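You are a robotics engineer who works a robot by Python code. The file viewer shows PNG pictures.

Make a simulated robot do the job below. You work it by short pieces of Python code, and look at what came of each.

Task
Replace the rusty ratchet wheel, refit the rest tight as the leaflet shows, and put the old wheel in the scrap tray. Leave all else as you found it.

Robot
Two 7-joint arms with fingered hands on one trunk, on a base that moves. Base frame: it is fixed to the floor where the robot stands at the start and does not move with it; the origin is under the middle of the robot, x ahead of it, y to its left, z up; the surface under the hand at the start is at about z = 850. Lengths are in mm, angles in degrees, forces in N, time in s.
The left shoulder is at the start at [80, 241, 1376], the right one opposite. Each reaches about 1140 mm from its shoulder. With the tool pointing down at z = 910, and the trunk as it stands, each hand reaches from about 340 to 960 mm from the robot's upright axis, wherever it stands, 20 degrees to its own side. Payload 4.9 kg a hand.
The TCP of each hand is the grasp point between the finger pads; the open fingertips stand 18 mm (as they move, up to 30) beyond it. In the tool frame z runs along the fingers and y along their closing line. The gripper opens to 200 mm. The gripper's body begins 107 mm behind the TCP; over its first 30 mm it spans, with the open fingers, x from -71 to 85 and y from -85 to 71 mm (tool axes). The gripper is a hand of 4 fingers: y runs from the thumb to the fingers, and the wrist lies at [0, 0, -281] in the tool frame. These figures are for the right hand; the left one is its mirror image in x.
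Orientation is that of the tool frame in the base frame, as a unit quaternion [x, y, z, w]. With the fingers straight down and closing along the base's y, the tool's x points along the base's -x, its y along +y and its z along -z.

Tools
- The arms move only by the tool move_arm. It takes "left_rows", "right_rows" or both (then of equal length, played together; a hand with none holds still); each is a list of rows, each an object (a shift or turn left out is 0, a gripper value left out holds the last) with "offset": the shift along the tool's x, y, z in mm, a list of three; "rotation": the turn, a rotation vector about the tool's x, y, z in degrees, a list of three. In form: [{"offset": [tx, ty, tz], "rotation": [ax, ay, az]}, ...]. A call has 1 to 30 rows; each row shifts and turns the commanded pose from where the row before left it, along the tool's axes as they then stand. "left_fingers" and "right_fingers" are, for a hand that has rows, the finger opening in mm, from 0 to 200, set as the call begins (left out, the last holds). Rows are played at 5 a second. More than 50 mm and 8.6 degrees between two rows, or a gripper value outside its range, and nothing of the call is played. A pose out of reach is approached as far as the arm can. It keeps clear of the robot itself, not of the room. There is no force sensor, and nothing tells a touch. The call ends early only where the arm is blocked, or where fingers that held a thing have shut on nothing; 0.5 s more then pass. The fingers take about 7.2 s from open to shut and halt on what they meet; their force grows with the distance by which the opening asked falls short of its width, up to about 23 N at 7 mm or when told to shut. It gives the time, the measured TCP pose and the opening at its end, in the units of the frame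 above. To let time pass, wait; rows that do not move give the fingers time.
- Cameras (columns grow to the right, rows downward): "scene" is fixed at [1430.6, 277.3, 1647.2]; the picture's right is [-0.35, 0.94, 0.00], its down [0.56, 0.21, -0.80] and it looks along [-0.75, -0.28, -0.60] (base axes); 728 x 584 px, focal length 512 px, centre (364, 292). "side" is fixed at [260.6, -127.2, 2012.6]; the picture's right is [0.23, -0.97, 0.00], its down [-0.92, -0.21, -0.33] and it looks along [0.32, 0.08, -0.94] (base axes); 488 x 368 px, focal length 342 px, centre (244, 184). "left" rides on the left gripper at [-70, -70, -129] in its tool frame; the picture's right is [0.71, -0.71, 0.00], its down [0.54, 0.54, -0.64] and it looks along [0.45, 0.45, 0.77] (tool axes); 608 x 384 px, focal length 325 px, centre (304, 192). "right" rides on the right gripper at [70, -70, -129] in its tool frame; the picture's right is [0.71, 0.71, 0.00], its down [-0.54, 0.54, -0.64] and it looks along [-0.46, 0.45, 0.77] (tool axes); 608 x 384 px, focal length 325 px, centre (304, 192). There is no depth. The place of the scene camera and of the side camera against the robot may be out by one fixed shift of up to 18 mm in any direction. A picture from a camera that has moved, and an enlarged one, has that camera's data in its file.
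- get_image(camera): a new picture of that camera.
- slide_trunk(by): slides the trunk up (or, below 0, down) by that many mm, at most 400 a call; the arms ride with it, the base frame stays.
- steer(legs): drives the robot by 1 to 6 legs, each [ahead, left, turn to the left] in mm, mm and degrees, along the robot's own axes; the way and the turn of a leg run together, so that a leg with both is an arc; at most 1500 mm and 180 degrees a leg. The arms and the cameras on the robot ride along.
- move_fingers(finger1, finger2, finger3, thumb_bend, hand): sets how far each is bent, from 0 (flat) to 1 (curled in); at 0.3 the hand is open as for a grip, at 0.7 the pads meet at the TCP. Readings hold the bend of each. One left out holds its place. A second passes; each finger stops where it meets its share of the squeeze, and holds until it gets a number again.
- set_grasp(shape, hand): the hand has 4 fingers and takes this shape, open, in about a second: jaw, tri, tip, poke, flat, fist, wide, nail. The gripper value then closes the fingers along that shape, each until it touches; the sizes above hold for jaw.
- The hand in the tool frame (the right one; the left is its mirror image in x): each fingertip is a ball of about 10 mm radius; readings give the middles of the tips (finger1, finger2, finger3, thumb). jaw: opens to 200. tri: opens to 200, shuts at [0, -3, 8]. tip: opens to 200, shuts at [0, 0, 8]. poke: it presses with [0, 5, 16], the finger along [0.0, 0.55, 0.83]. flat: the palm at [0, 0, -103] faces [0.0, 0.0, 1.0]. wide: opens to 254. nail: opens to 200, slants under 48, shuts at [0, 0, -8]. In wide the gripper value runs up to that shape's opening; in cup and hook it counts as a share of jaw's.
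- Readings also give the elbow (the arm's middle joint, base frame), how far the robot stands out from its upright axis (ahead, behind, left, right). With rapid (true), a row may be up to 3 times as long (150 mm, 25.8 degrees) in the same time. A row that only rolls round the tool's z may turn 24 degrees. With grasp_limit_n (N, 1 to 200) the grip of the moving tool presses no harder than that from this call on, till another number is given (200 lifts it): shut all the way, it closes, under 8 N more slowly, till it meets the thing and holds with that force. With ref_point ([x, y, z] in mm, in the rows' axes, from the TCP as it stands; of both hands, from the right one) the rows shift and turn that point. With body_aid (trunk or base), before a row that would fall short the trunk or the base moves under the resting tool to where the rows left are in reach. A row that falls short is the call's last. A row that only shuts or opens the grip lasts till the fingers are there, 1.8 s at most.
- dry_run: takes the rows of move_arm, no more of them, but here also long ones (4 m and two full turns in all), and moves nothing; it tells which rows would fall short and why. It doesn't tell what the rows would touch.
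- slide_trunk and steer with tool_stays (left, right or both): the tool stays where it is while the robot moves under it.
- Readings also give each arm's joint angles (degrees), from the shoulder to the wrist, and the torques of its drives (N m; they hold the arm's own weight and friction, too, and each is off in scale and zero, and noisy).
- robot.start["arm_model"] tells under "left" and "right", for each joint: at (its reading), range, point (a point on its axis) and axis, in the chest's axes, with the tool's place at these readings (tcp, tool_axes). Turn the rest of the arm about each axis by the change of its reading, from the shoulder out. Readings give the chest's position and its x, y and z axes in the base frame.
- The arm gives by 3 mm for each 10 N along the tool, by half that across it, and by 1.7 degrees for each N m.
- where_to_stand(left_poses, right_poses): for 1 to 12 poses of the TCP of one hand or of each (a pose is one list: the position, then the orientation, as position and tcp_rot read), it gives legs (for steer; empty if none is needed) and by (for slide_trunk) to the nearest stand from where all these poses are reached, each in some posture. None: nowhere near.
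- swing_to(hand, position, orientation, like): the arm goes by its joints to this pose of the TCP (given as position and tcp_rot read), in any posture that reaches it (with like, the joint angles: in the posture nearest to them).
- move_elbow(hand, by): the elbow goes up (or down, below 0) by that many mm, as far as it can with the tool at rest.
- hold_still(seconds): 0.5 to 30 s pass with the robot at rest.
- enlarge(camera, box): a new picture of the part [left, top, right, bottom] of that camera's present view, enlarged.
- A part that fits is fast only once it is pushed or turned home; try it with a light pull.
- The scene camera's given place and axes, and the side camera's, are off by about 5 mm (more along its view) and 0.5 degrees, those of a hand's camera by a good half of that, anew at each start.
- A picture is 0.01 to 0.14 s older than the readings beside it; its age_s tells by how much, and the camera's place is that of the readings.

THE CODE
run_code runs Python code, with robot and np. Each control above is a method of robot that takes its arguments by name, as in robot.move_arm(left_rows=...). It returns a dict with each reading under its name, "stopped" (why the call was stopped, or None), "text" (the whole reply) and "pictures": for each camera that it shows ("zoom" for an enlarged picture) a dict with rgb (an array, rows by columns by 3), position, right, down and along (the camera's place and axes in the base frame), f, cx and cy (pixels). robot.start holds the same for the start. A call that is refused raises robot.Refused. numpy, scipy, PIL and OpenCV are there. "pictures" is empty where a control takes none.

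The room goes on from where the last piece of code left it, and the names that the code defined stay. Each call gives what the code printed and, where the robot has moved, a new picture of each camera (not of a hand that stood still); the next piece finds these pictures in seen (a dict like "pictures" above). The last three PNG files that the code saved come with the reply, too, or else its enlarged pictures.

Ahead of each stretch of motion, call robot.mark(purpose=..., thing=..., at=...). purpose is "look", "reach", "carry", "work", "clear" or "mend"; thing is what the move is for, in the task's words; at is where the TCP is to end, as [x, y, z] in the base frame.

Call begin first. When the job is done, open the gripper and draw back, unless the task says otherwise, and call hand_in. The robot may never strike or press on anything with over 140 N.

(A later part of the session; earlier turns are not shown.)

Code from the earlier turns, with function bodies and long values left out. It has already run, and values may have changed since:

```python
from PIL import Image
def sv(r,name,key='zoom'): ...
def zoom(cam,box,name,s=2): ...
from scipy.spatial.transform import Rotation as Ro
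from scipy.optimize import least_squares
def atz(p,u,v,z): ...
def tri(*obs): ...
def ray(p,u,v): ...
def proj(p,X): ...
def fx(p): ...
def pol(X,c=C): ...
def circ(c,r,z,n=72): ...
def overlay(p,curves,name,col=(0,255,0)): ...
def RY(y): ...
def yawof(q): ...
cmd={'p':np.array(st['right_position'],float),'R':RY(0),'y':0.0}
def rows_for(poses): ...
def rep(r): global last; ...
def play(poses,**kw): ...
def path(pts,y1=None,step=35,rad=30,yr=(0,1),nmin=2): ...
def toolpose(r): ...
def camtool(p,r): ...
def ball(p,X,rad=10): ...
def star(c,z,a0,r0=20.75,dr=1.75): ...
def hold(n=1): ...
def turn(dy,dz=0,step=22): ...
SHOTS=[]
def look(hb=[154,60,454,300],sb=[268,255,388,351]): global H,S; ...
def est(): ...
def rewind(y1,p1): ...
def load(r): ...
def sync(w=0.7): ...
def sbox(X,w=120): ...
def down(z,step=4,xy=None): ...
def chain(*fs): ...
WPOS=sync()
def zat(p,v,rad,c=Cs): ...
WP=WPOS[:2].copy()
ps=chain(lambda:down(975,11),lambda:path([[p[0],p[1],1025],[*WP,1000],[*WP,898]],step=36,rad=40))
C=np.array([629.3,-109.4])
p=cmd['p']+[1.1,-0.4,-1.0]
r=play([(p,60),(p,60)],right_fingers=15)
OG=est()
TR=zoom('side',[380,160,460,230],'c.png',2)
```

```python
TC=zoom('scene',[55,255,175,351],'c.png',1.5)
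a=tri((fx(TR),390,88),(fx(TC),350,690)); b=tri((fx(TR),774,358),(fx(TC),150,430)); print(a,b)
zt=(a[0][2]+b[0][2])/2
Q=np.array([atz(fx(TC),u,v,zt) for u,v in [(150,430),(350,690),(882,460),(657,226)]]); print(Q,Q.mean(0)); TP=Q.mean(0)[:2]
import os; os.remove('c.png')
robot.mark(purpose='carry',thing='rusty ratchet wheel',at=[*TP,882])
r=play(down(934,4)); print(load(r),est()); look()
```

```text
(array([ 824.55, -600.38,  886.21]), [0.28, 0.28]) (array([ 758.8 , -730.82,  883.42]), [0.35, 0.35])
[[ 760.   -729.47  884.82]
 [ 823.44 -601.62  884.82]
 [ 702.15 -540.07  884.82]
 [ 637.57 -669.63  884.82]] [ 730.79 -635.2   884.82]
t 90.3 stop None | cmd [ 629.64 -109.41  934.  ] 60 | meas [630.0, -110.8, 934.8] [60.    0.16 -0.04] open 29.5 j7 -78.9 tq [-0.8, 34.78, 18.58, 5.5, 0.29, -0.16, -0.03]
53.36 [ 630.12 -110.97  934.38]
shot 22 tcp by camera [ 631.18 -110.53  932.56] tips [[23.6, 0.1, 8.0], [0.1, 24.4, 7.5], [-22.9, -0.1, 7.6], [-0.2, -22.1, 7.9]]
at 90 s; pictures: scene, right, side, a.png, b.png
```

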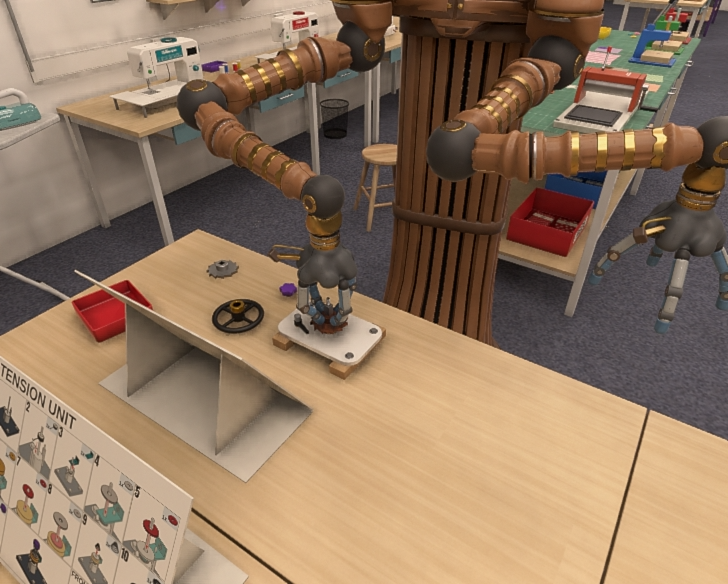

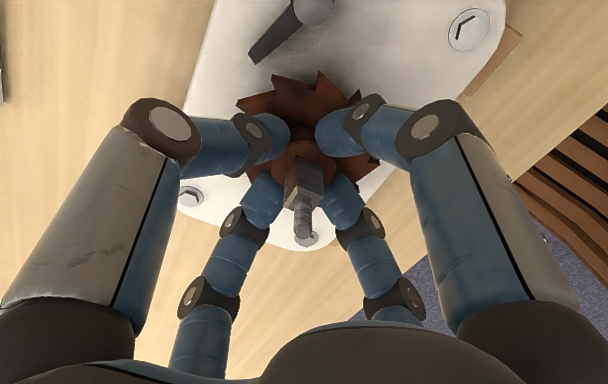

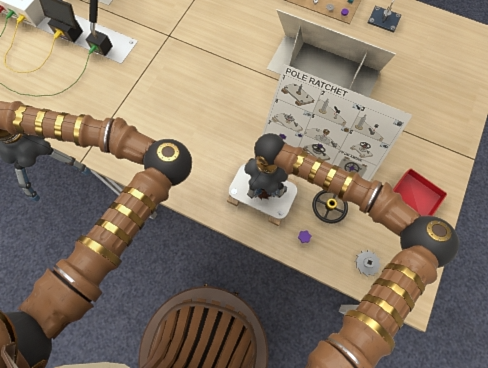

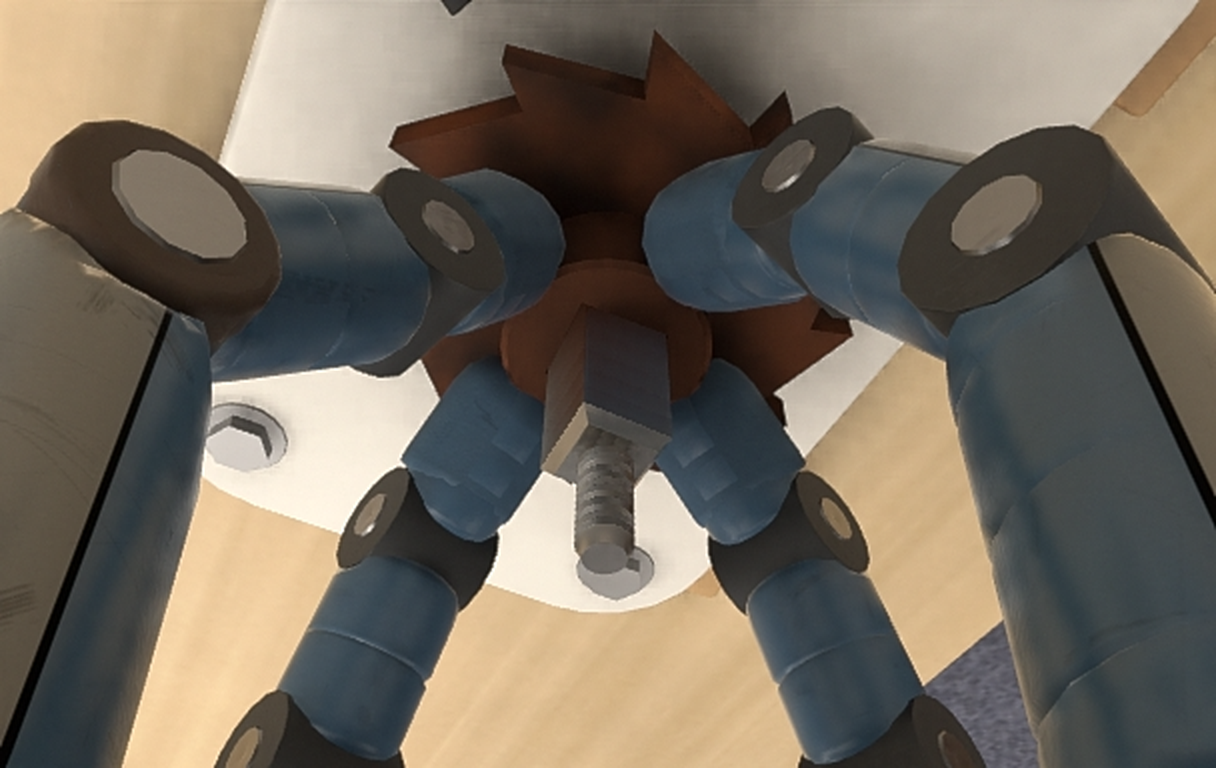

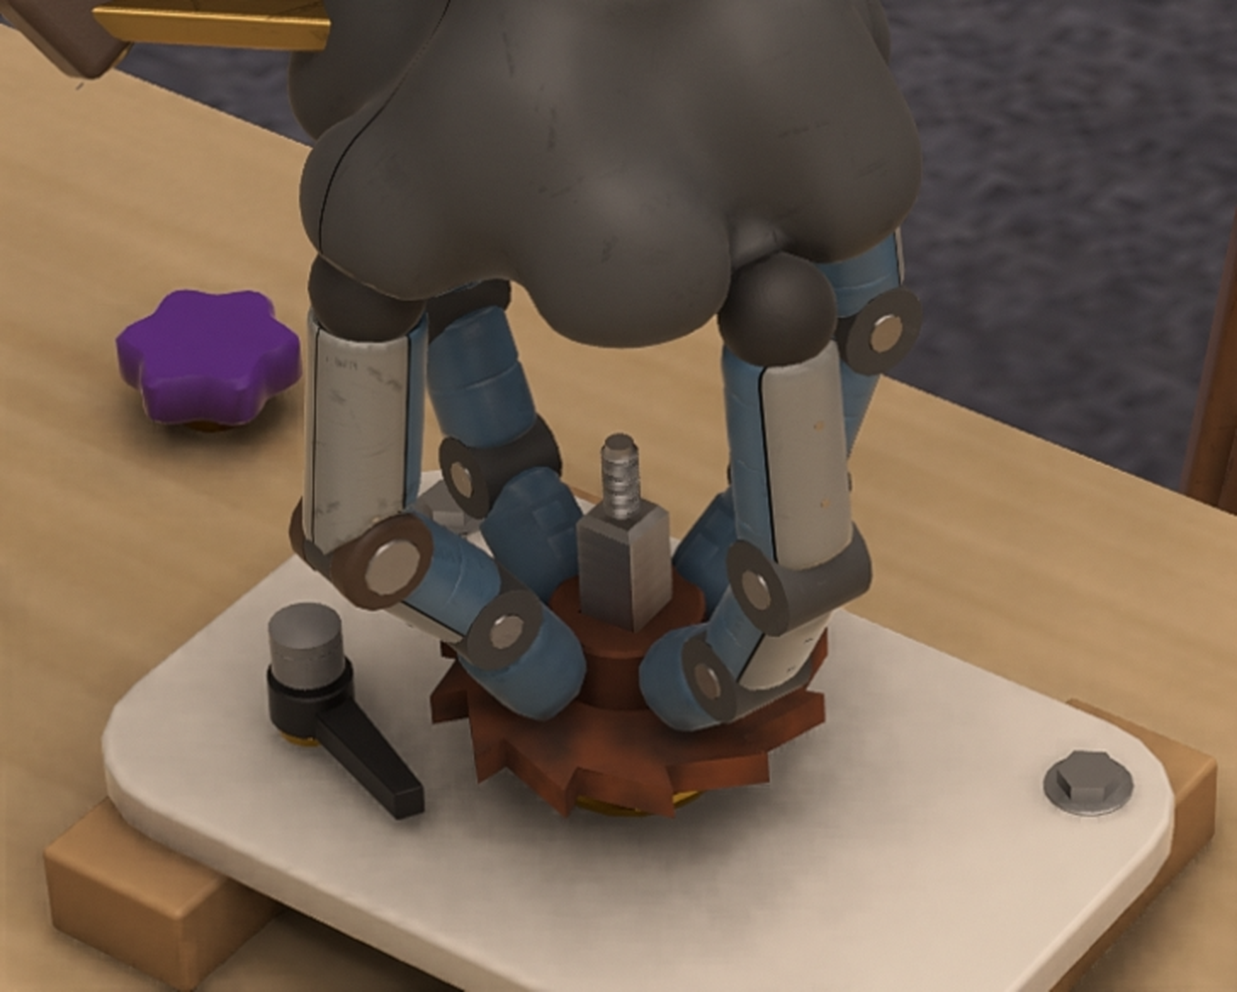

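```python
p=cmd['p'].copy()
ps=chain(lambda:down(990,10),lambda:path([[p[0],p[1],1045],[660,-450,1030],[*TP,985],[*TP,888]],24,step=45,rad=35,yr=(0.2,0.8)))
print(len(ps)); print(robot.dry_run(right_rows=rows_for(ps))['text'])
r=play(ps); print(load(r)); sync()
look(sb=sbox([*TP,880]))
```

```text
25
every row is in reach
right fingertips at the last pose, as now bent (base frame): [[710.0, -645.0, 879.0], [722.0, -614.0, 880.0], [753.0, -626.0, 880.0], [741.0, -656.0, 879.0]]
t 95.9 stop None | cmd [ 730.79 -635.2   888.  ] 24.0 | meas [731.6, -636.8, 888.2] [24.01  0.14 -0.09] open 29.9 j7 -112.1 tq [1.79, 45.57, 15.11, 1.83, -0.48, -0.43, 0.06]
60.68
est [ 730.72 -636.96  888.16]
shot 23 tcp by camera [ 730.96 -637.18  886.73] tips [[22.9, 0.2, 6.8], [0.1, 24.4, 7.5], [-22.9, -0.1, 7.6], [0.1, -22.4, 6.9]]
at 96 s; pictures: scene, right, side, a.png, b.png
```

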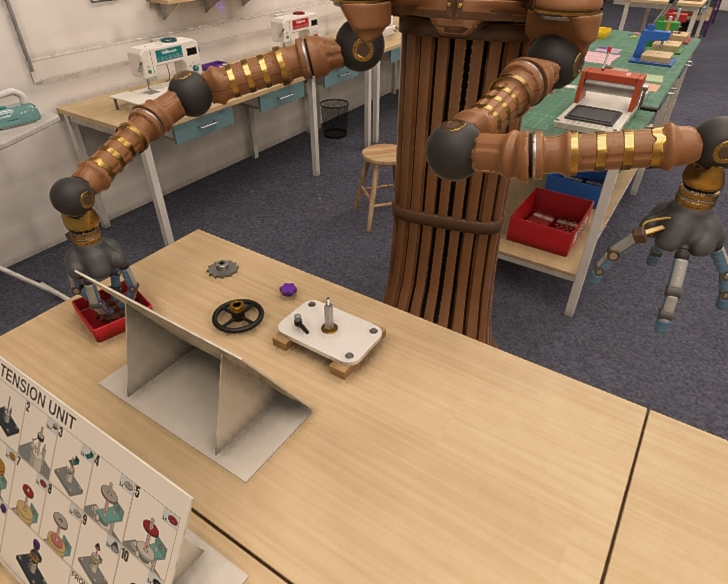

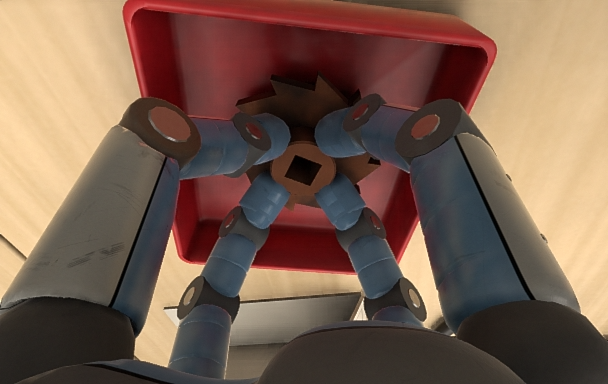

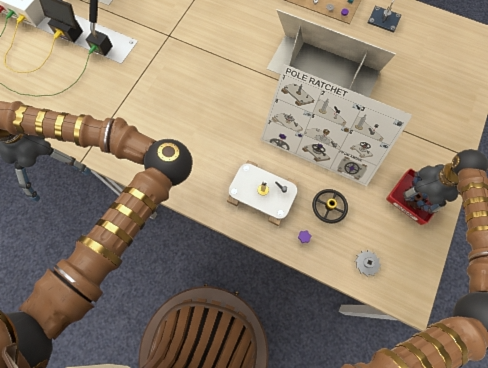

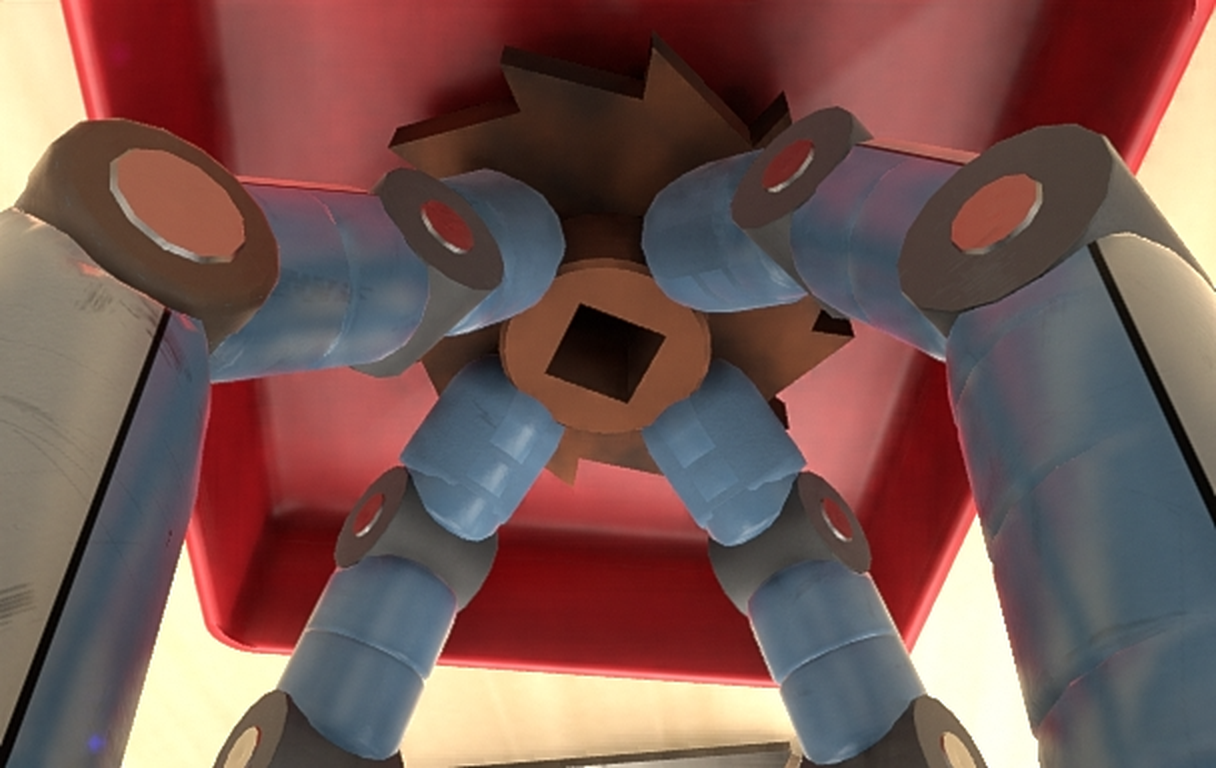

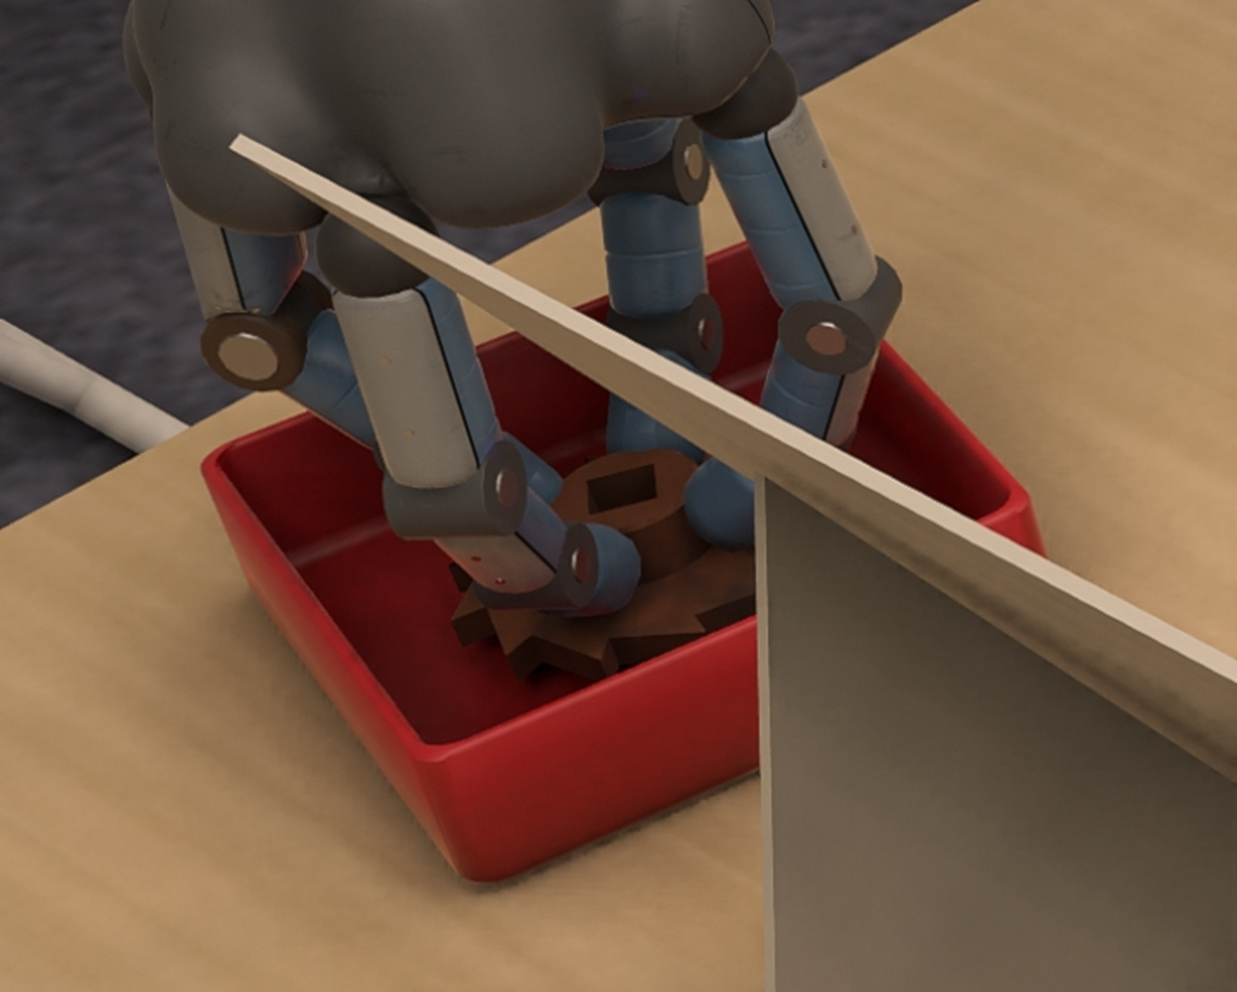

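```python
r=play(down(881,3.5)); print(load(r))
Zs4=zoom('side',[222,160,302,220],'a.png',2.5)
Zc4=zoom('scene',[268,282,388,378],'c.png',1.7)
robot.mark(purpose='clear',thing='rusty ratchet wheel',at=[*TP,930])
play(hold(),right_fingers=48); sync()
NP=np.array([470.3,-500.0])
robot.mark(purpose='reach',thing='new ratchet wheel',at=[*NP,879])
p=cmd['p'].copy()
r=play(path([[p[0],p[1],965],[*NP,950],[*NP,883]],66.5,step=38,rad=40,yr=(0.25,0.8)),right_fingers=54)
sync(); look(sb=sbox([*NP,880]))
```

```text
t 96.8 stop None | cmd [ 730.74 -636.43  881.  ] 24.0 | meas [733.3, -635.2, 880.9] [24.01 -0.18 -0.27] open 30.0 j7 -112.0 tq [2.05, 43.65, 13.85, 1.49, -0.19, -0.57, -0.07]
57.5
t 98.3 stop None | cmd [ 730.74 -636.43  881.  ] 24.0 | meas [730.9, -635.8, 881.0] [24.01 -0.09 -0.14] open 52.2 j7 -112.3 tq [0.77, 43.71, 13.44, 0.81, -0.4, -0.49, -0.08]
est [ 730.17 -635.11  881.07]
t 101.6 stop None | cmd [ 470.3 -500.   883. ] 66.5 | meas [472.5, -499.7, 881.1] [66.24 -0.13  0.19] open 53.6 j7 -123.0 tq [2.0, 30.56, 14.71, 5.47, -0.48, -0.47, 0.02]
est [ 471.25 -499.86  881.74]
shot 24 tcp by camera [ 470.86 -499.29  880.99] tips [[37.4, -0.2, 8.5], [0.1, 37.3, 7.5], [-36.7, -0.4, 7.9], [0.1, -36.7, 8.2]]
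at 102 s; pictures: scene, right, side, c.png, a.png, b.png
```

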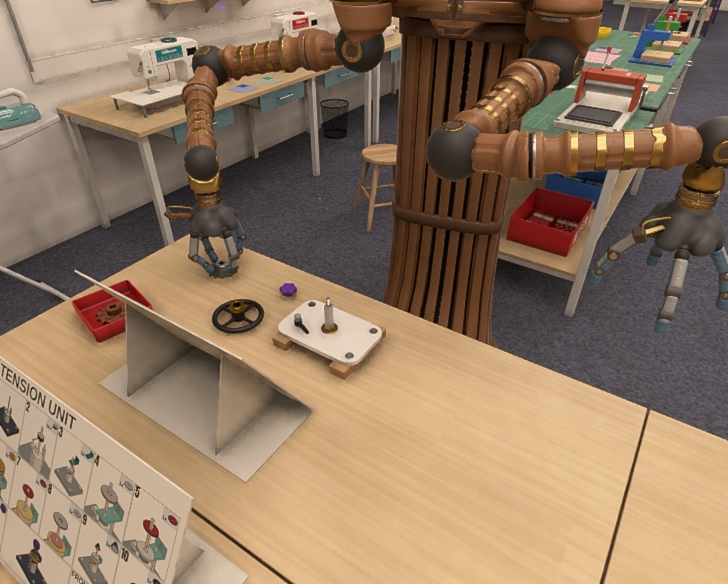

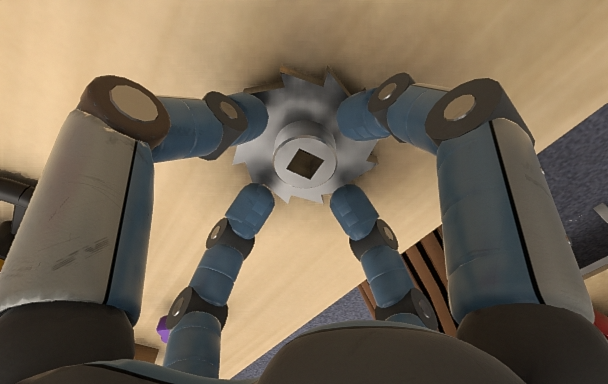

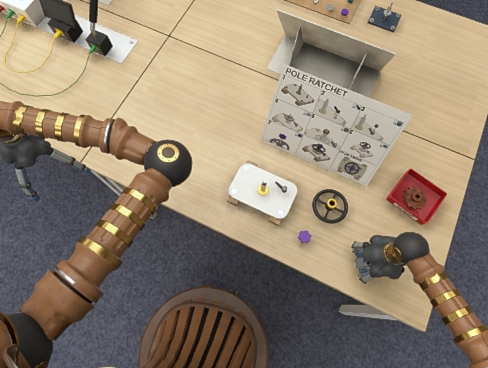

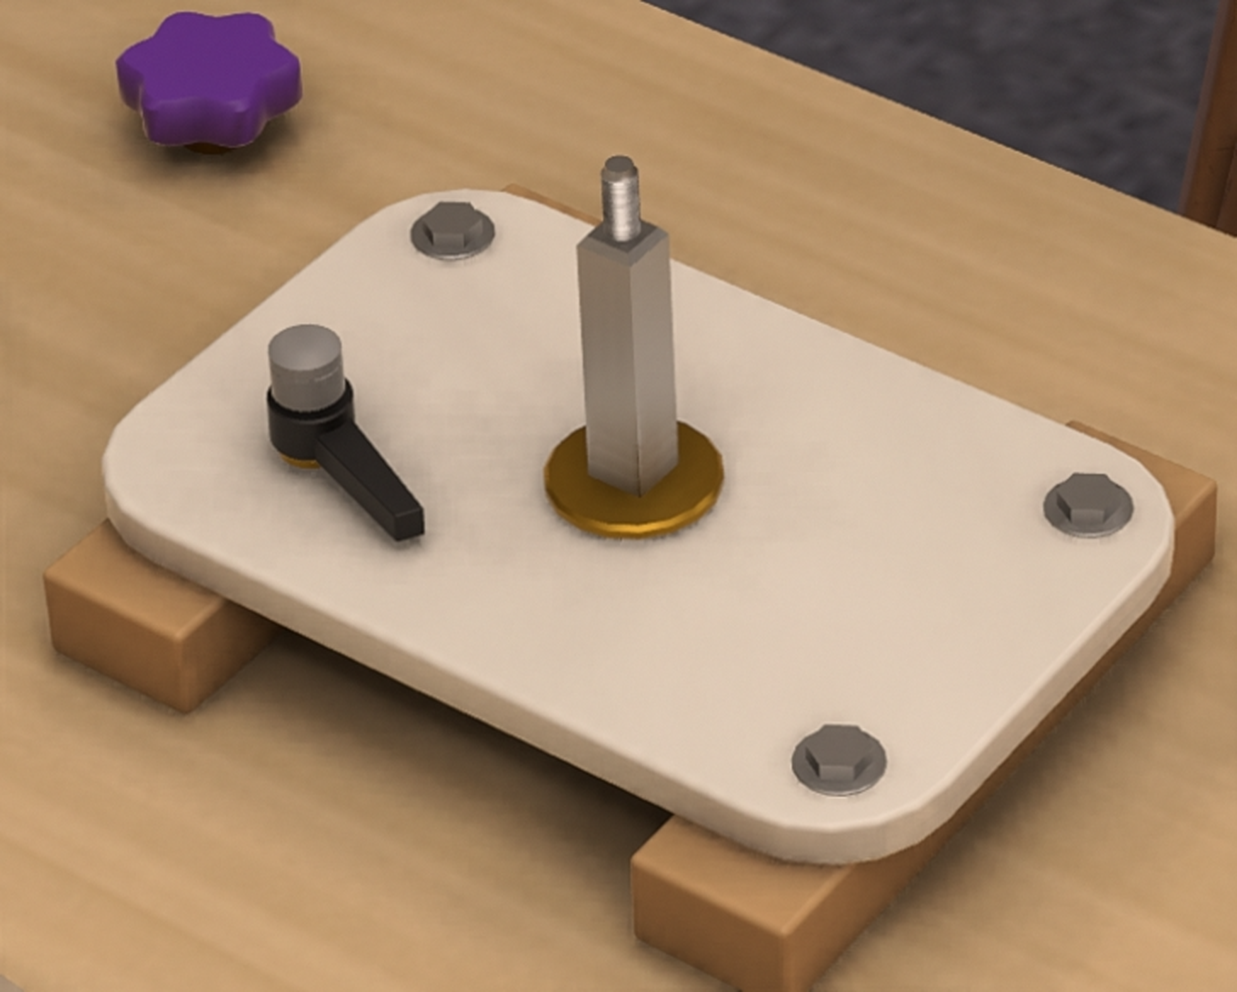

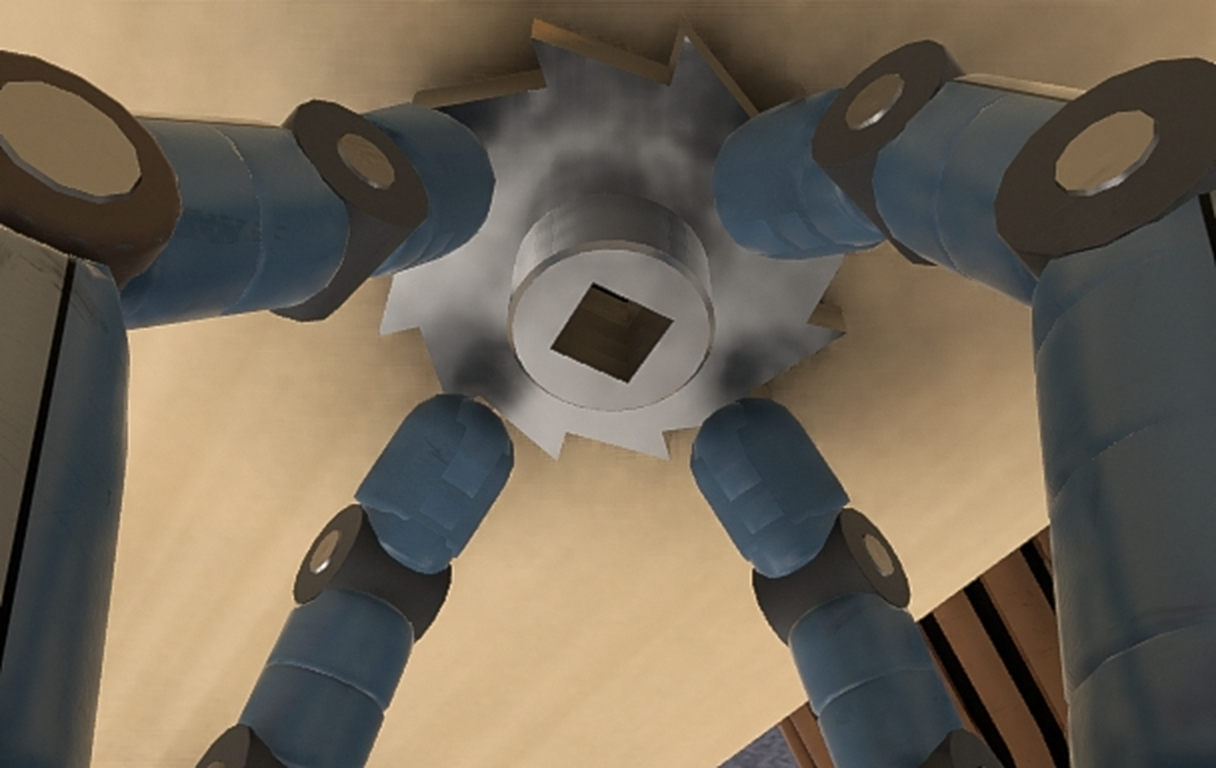

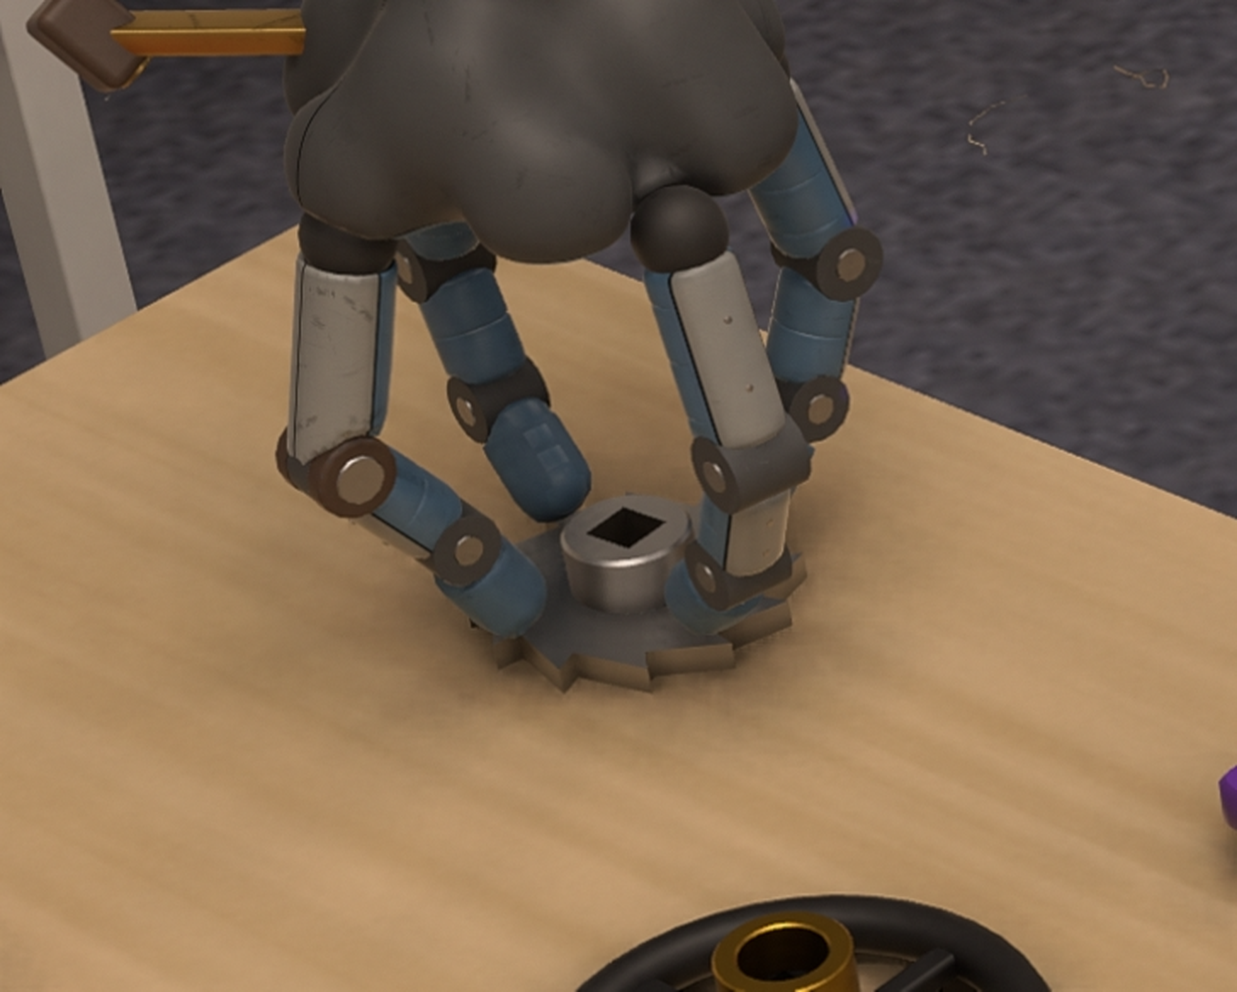

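```python
TCAM=dict(position=np.array([70,-70,-129.]),right=np.array([.7071,.7071,0]),down=np.array([-.5412,.5412,-.6436]),along=np.array([-.4551,.4551,.7654]))
def hcam(p,t=np.zeros(3),R=None):
    R=RY(0) if R is None else R
    q={k:p[k] for k in ('f','cx','cy','rgb')}; q['s']=p.get('s',1)
    q['position']=t+R.apply(TCAM['position'])
    for k in ('right','down','along'): q[k]=R.apply(TCAM[k])
    return q
def fitwheel(p,feat,a0=-28,tilt=True,pr=True):
    cam=hcam(p); 
    def model(x,ks):
        P=[]
        for (kind,u,v),k in zip(feat,ks):
            rr,z,per={'b':(x[6],24,90),'t':(43.55,8,30),'u':(43.55,0,30)}[kind]; a=np.radians(x[3]+k*per); P.append([rr*np.cos(a),rr*np.sin(a),z])
        return Ro.from_rotvec([x[4],x[5],0],degrees=True).apply(P)+x[:3]
    x=np.array([0,0,-31,a0,0,0,10.2]); uv=np.array([f[1:] for f in feat],float)
    ks=np.argmin([np.linalg.norm(proj(cam,model(x,[k]*len(feat)))-uv,axis=1) for k in range(12)],0)
    s=least_squares(lambda x:np.r_[(proj(cam,model(x,ks))-uv).ravel(),x[4:6]*(0.3 if tilt else 100)],x)
    if pr: print('bottom centre',s.x[:3],'top',(Ro.from_rotvec([*s.x[4:6],0],degrees=True).apply([0,0,24])+s.x[:3]),'ang',round(s.x[3],2),'tilt',s.x[4:6],'rb',round(s.x[6],2),'rms',round(np.sqrt(np.mean(s.fun**2)),2))
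    return s.x
def F(b,u,t): return [('b',*x) for x in b]+[('u',*x) for x in u]+[('t',*x) for x in t]
f23=F([(581,303),(666,337),(629,403),(546,371)],[(503,46),(653,33),(785,91),(395,129)],[(500,63),(654,51),(388,146),(855,336),(574,486)])
f24=F([(593,282),(675,321),(629,383),(550,347)],[(534,17),(682,13),(417,91)],[(531,37),(686,33),(380,335),(845,333),(557,459),(669,459)])
f20=F([(576,286),(658,321)],[(510,21),(660,15),(785,84),(393,98)],[(506,39),(367,343),(837,327)])
x23=fitwheel(SHOTS[23]['H'],f23); x24=fitwheel(SHOTS[24]['H'],f24); x20=fitwheel(SHOTS[20]['H'],f20)
```

```text
bottom centre [ -0.31  -0.26 -28.35] top [-0.23 -0.87 -4.36] ang -23.85 tilt [1.46 0.19] rb 10.28 rms 1.32
bottom centre [ -2.18  -1.32 -32.12] top [-1.98 -1.23 -8.12] ang -29.29 tilt [-0.23  0.47] rb 10.38 rms 0.99
bottom centre [ -0.67  -3.29 -30.86] top [-0.43 -3.05 -6.87] ang -27.71 tilt [-0.57  0.59] rb 10.25 rms 0.81
at 102 s; pictures: none, as the robot has not moved
```

```python
def h2b(v,y=None): return Ro.from_euler('z',cmd['y'] if y is None else y,degrees=True).apply(v)
p=cmd['p']+h2b([-1.7,-0.5,-2.5])
r=play([(p,cmd['y'])]*2,right_fingers=15); print(est(),load(r)); look(sb=sbox([*NP,880]))
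```

```text
t 102.4 stop None | cmd [ 470.75 -501.66  879.62] 66.5 | meas [471.7, -501.8, 879.9] [66.23 -0.22  0.13] open 25.7 j7 -123.2 tq [0.9, 30.19, 16.05, 5.46, -0.36, -0.5, -0.09]
[ 470.51 -501.84  880.16] 46.24
shot 25 tcp by camera [ 470.18 -501.15  879.03] tips [[25.3, 0.5, 7.3], [0.7, 25.8, 8.9], [-24.5, 0.0, 9.8], [0.0, -24.2, 9.2]]
at 102 s; pictures: scene, right, side, a.png, b.png
```

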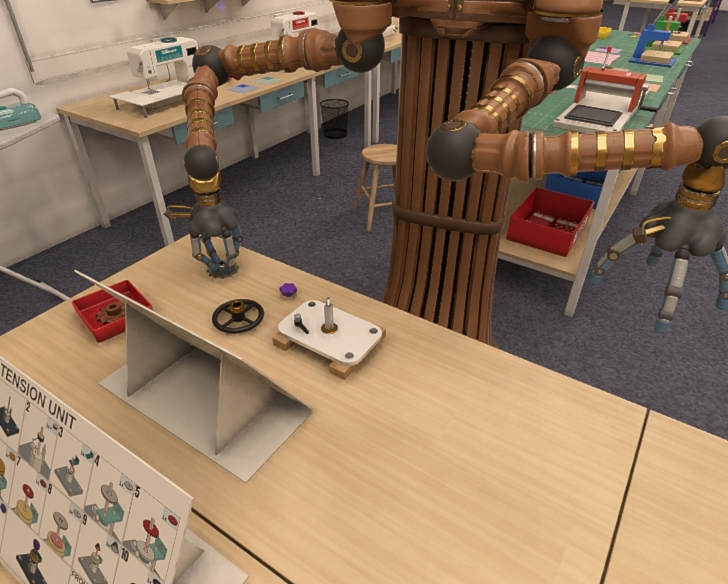

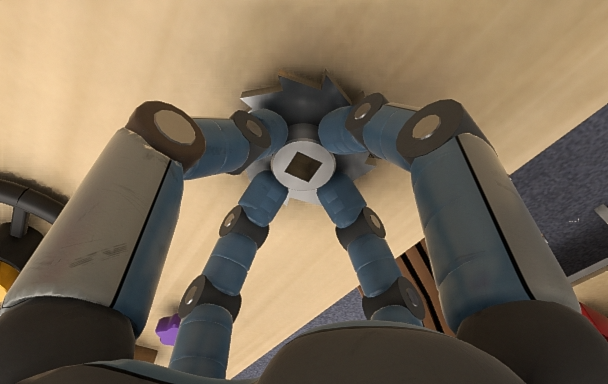

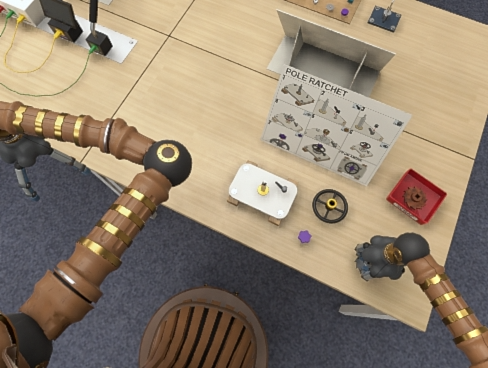

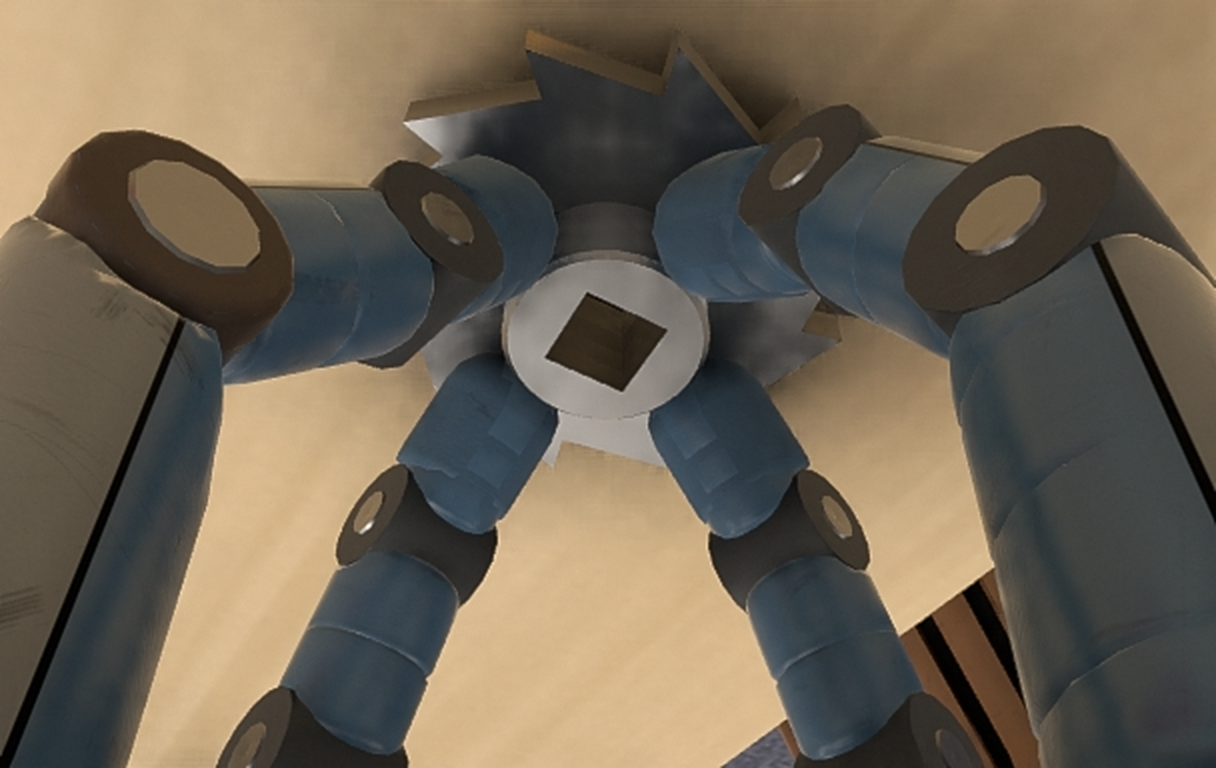

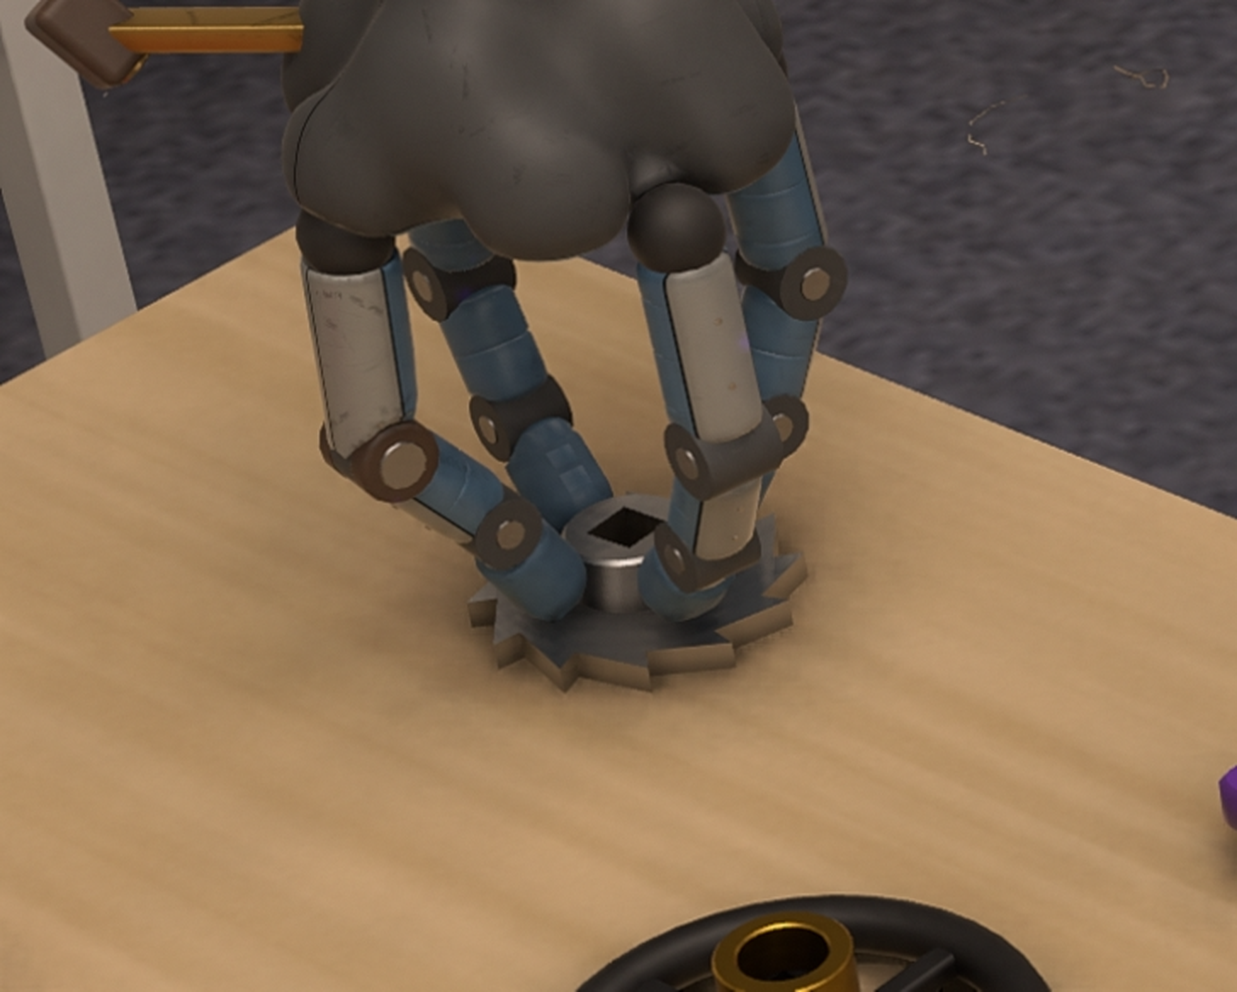

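```python
f25=F([(586,292),(668,330),(623,392),(544,357)],[(528,27),(677,24),(411,101)],[(525,48),(680,44),(403,121),(840,343),(553,470)])
x25=fitwheel(SHOTS[25]['H'],f25)
look(sb=sbox([*NP,880])); print(robot.get_image(camera='right')['text'])
```

```text
bottom centre [ -0.62  -1.06 -30.82] top [-0.57 -1.2  -6.82] ang -29.29 tilt [0.34 0.13] rb 10.3 rms 0.87
shot 26 tcp by camera [ 470.18 -501.15  879.03] tips [[25.3, 0.5, 7.3], [0.7, 25.8, 8.9], [-24.5, 0.0, 9.8], [0.0, -24.2, 9.2]]
taken
at 102 s; pictures: a.png, b.png
```

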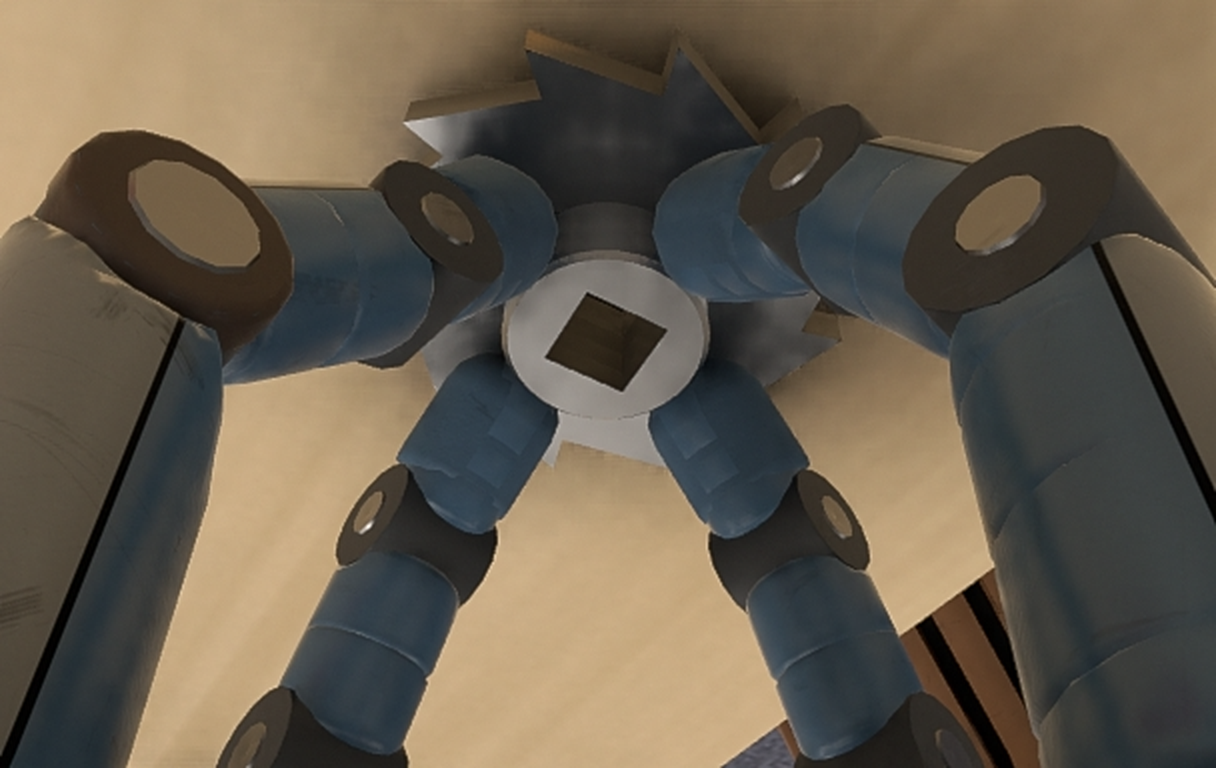

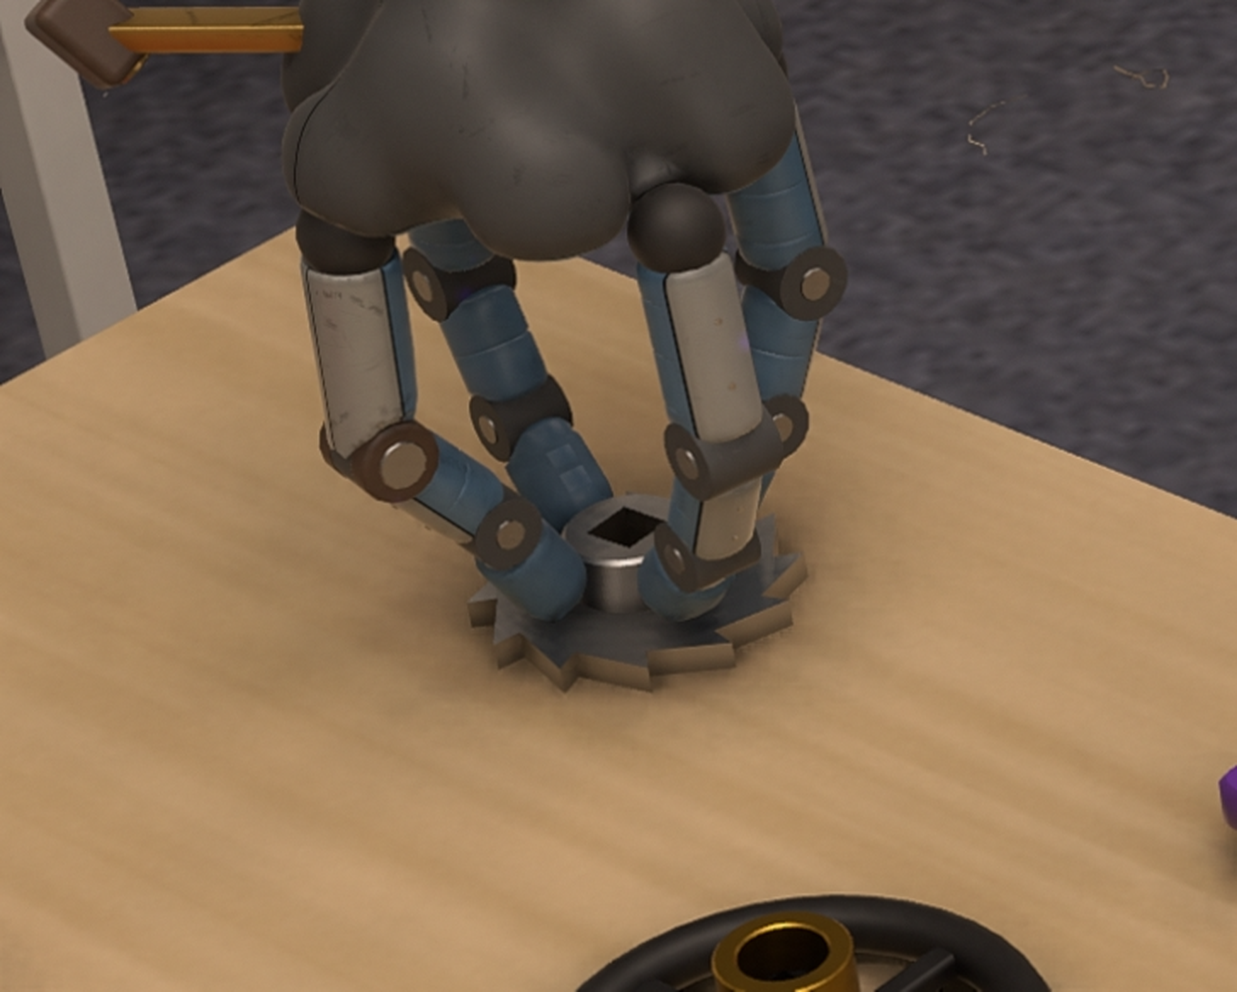

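```python
robot.mark(purpose='carry',thing='new ratchet wheel',at=[630,-110,919])
r=play(hold(2)+down(cmd['p'][2]+14,5)); print(est(),load(r)); look(sb=sbox([*NP,880]))
```

```text
t 103.9 stop None | cmd [ 470.75 -501.66  893.62] 66.5 | meas [472.6, -500.5, 893.1] [66.23 -0.22  0.13] open 31.3 j7 -123.0 tq [1.02, 30.43, 15.59, 5.07, -0.2, -0.52, -0.1]
[ 471.36 -501.09  893.91] 46.019999999999996
shot 27 tcp by camera [ 470.98 -500.95  893.33] tips [[24.3, 0.2, 5.9], [-0.8, 25.3, 6.9], [-23.1, -0.5, 7.3], [-0.9, -22.0, 6.8]]
at 104 s; pictures: scene, right, side, a.png, b.png
```

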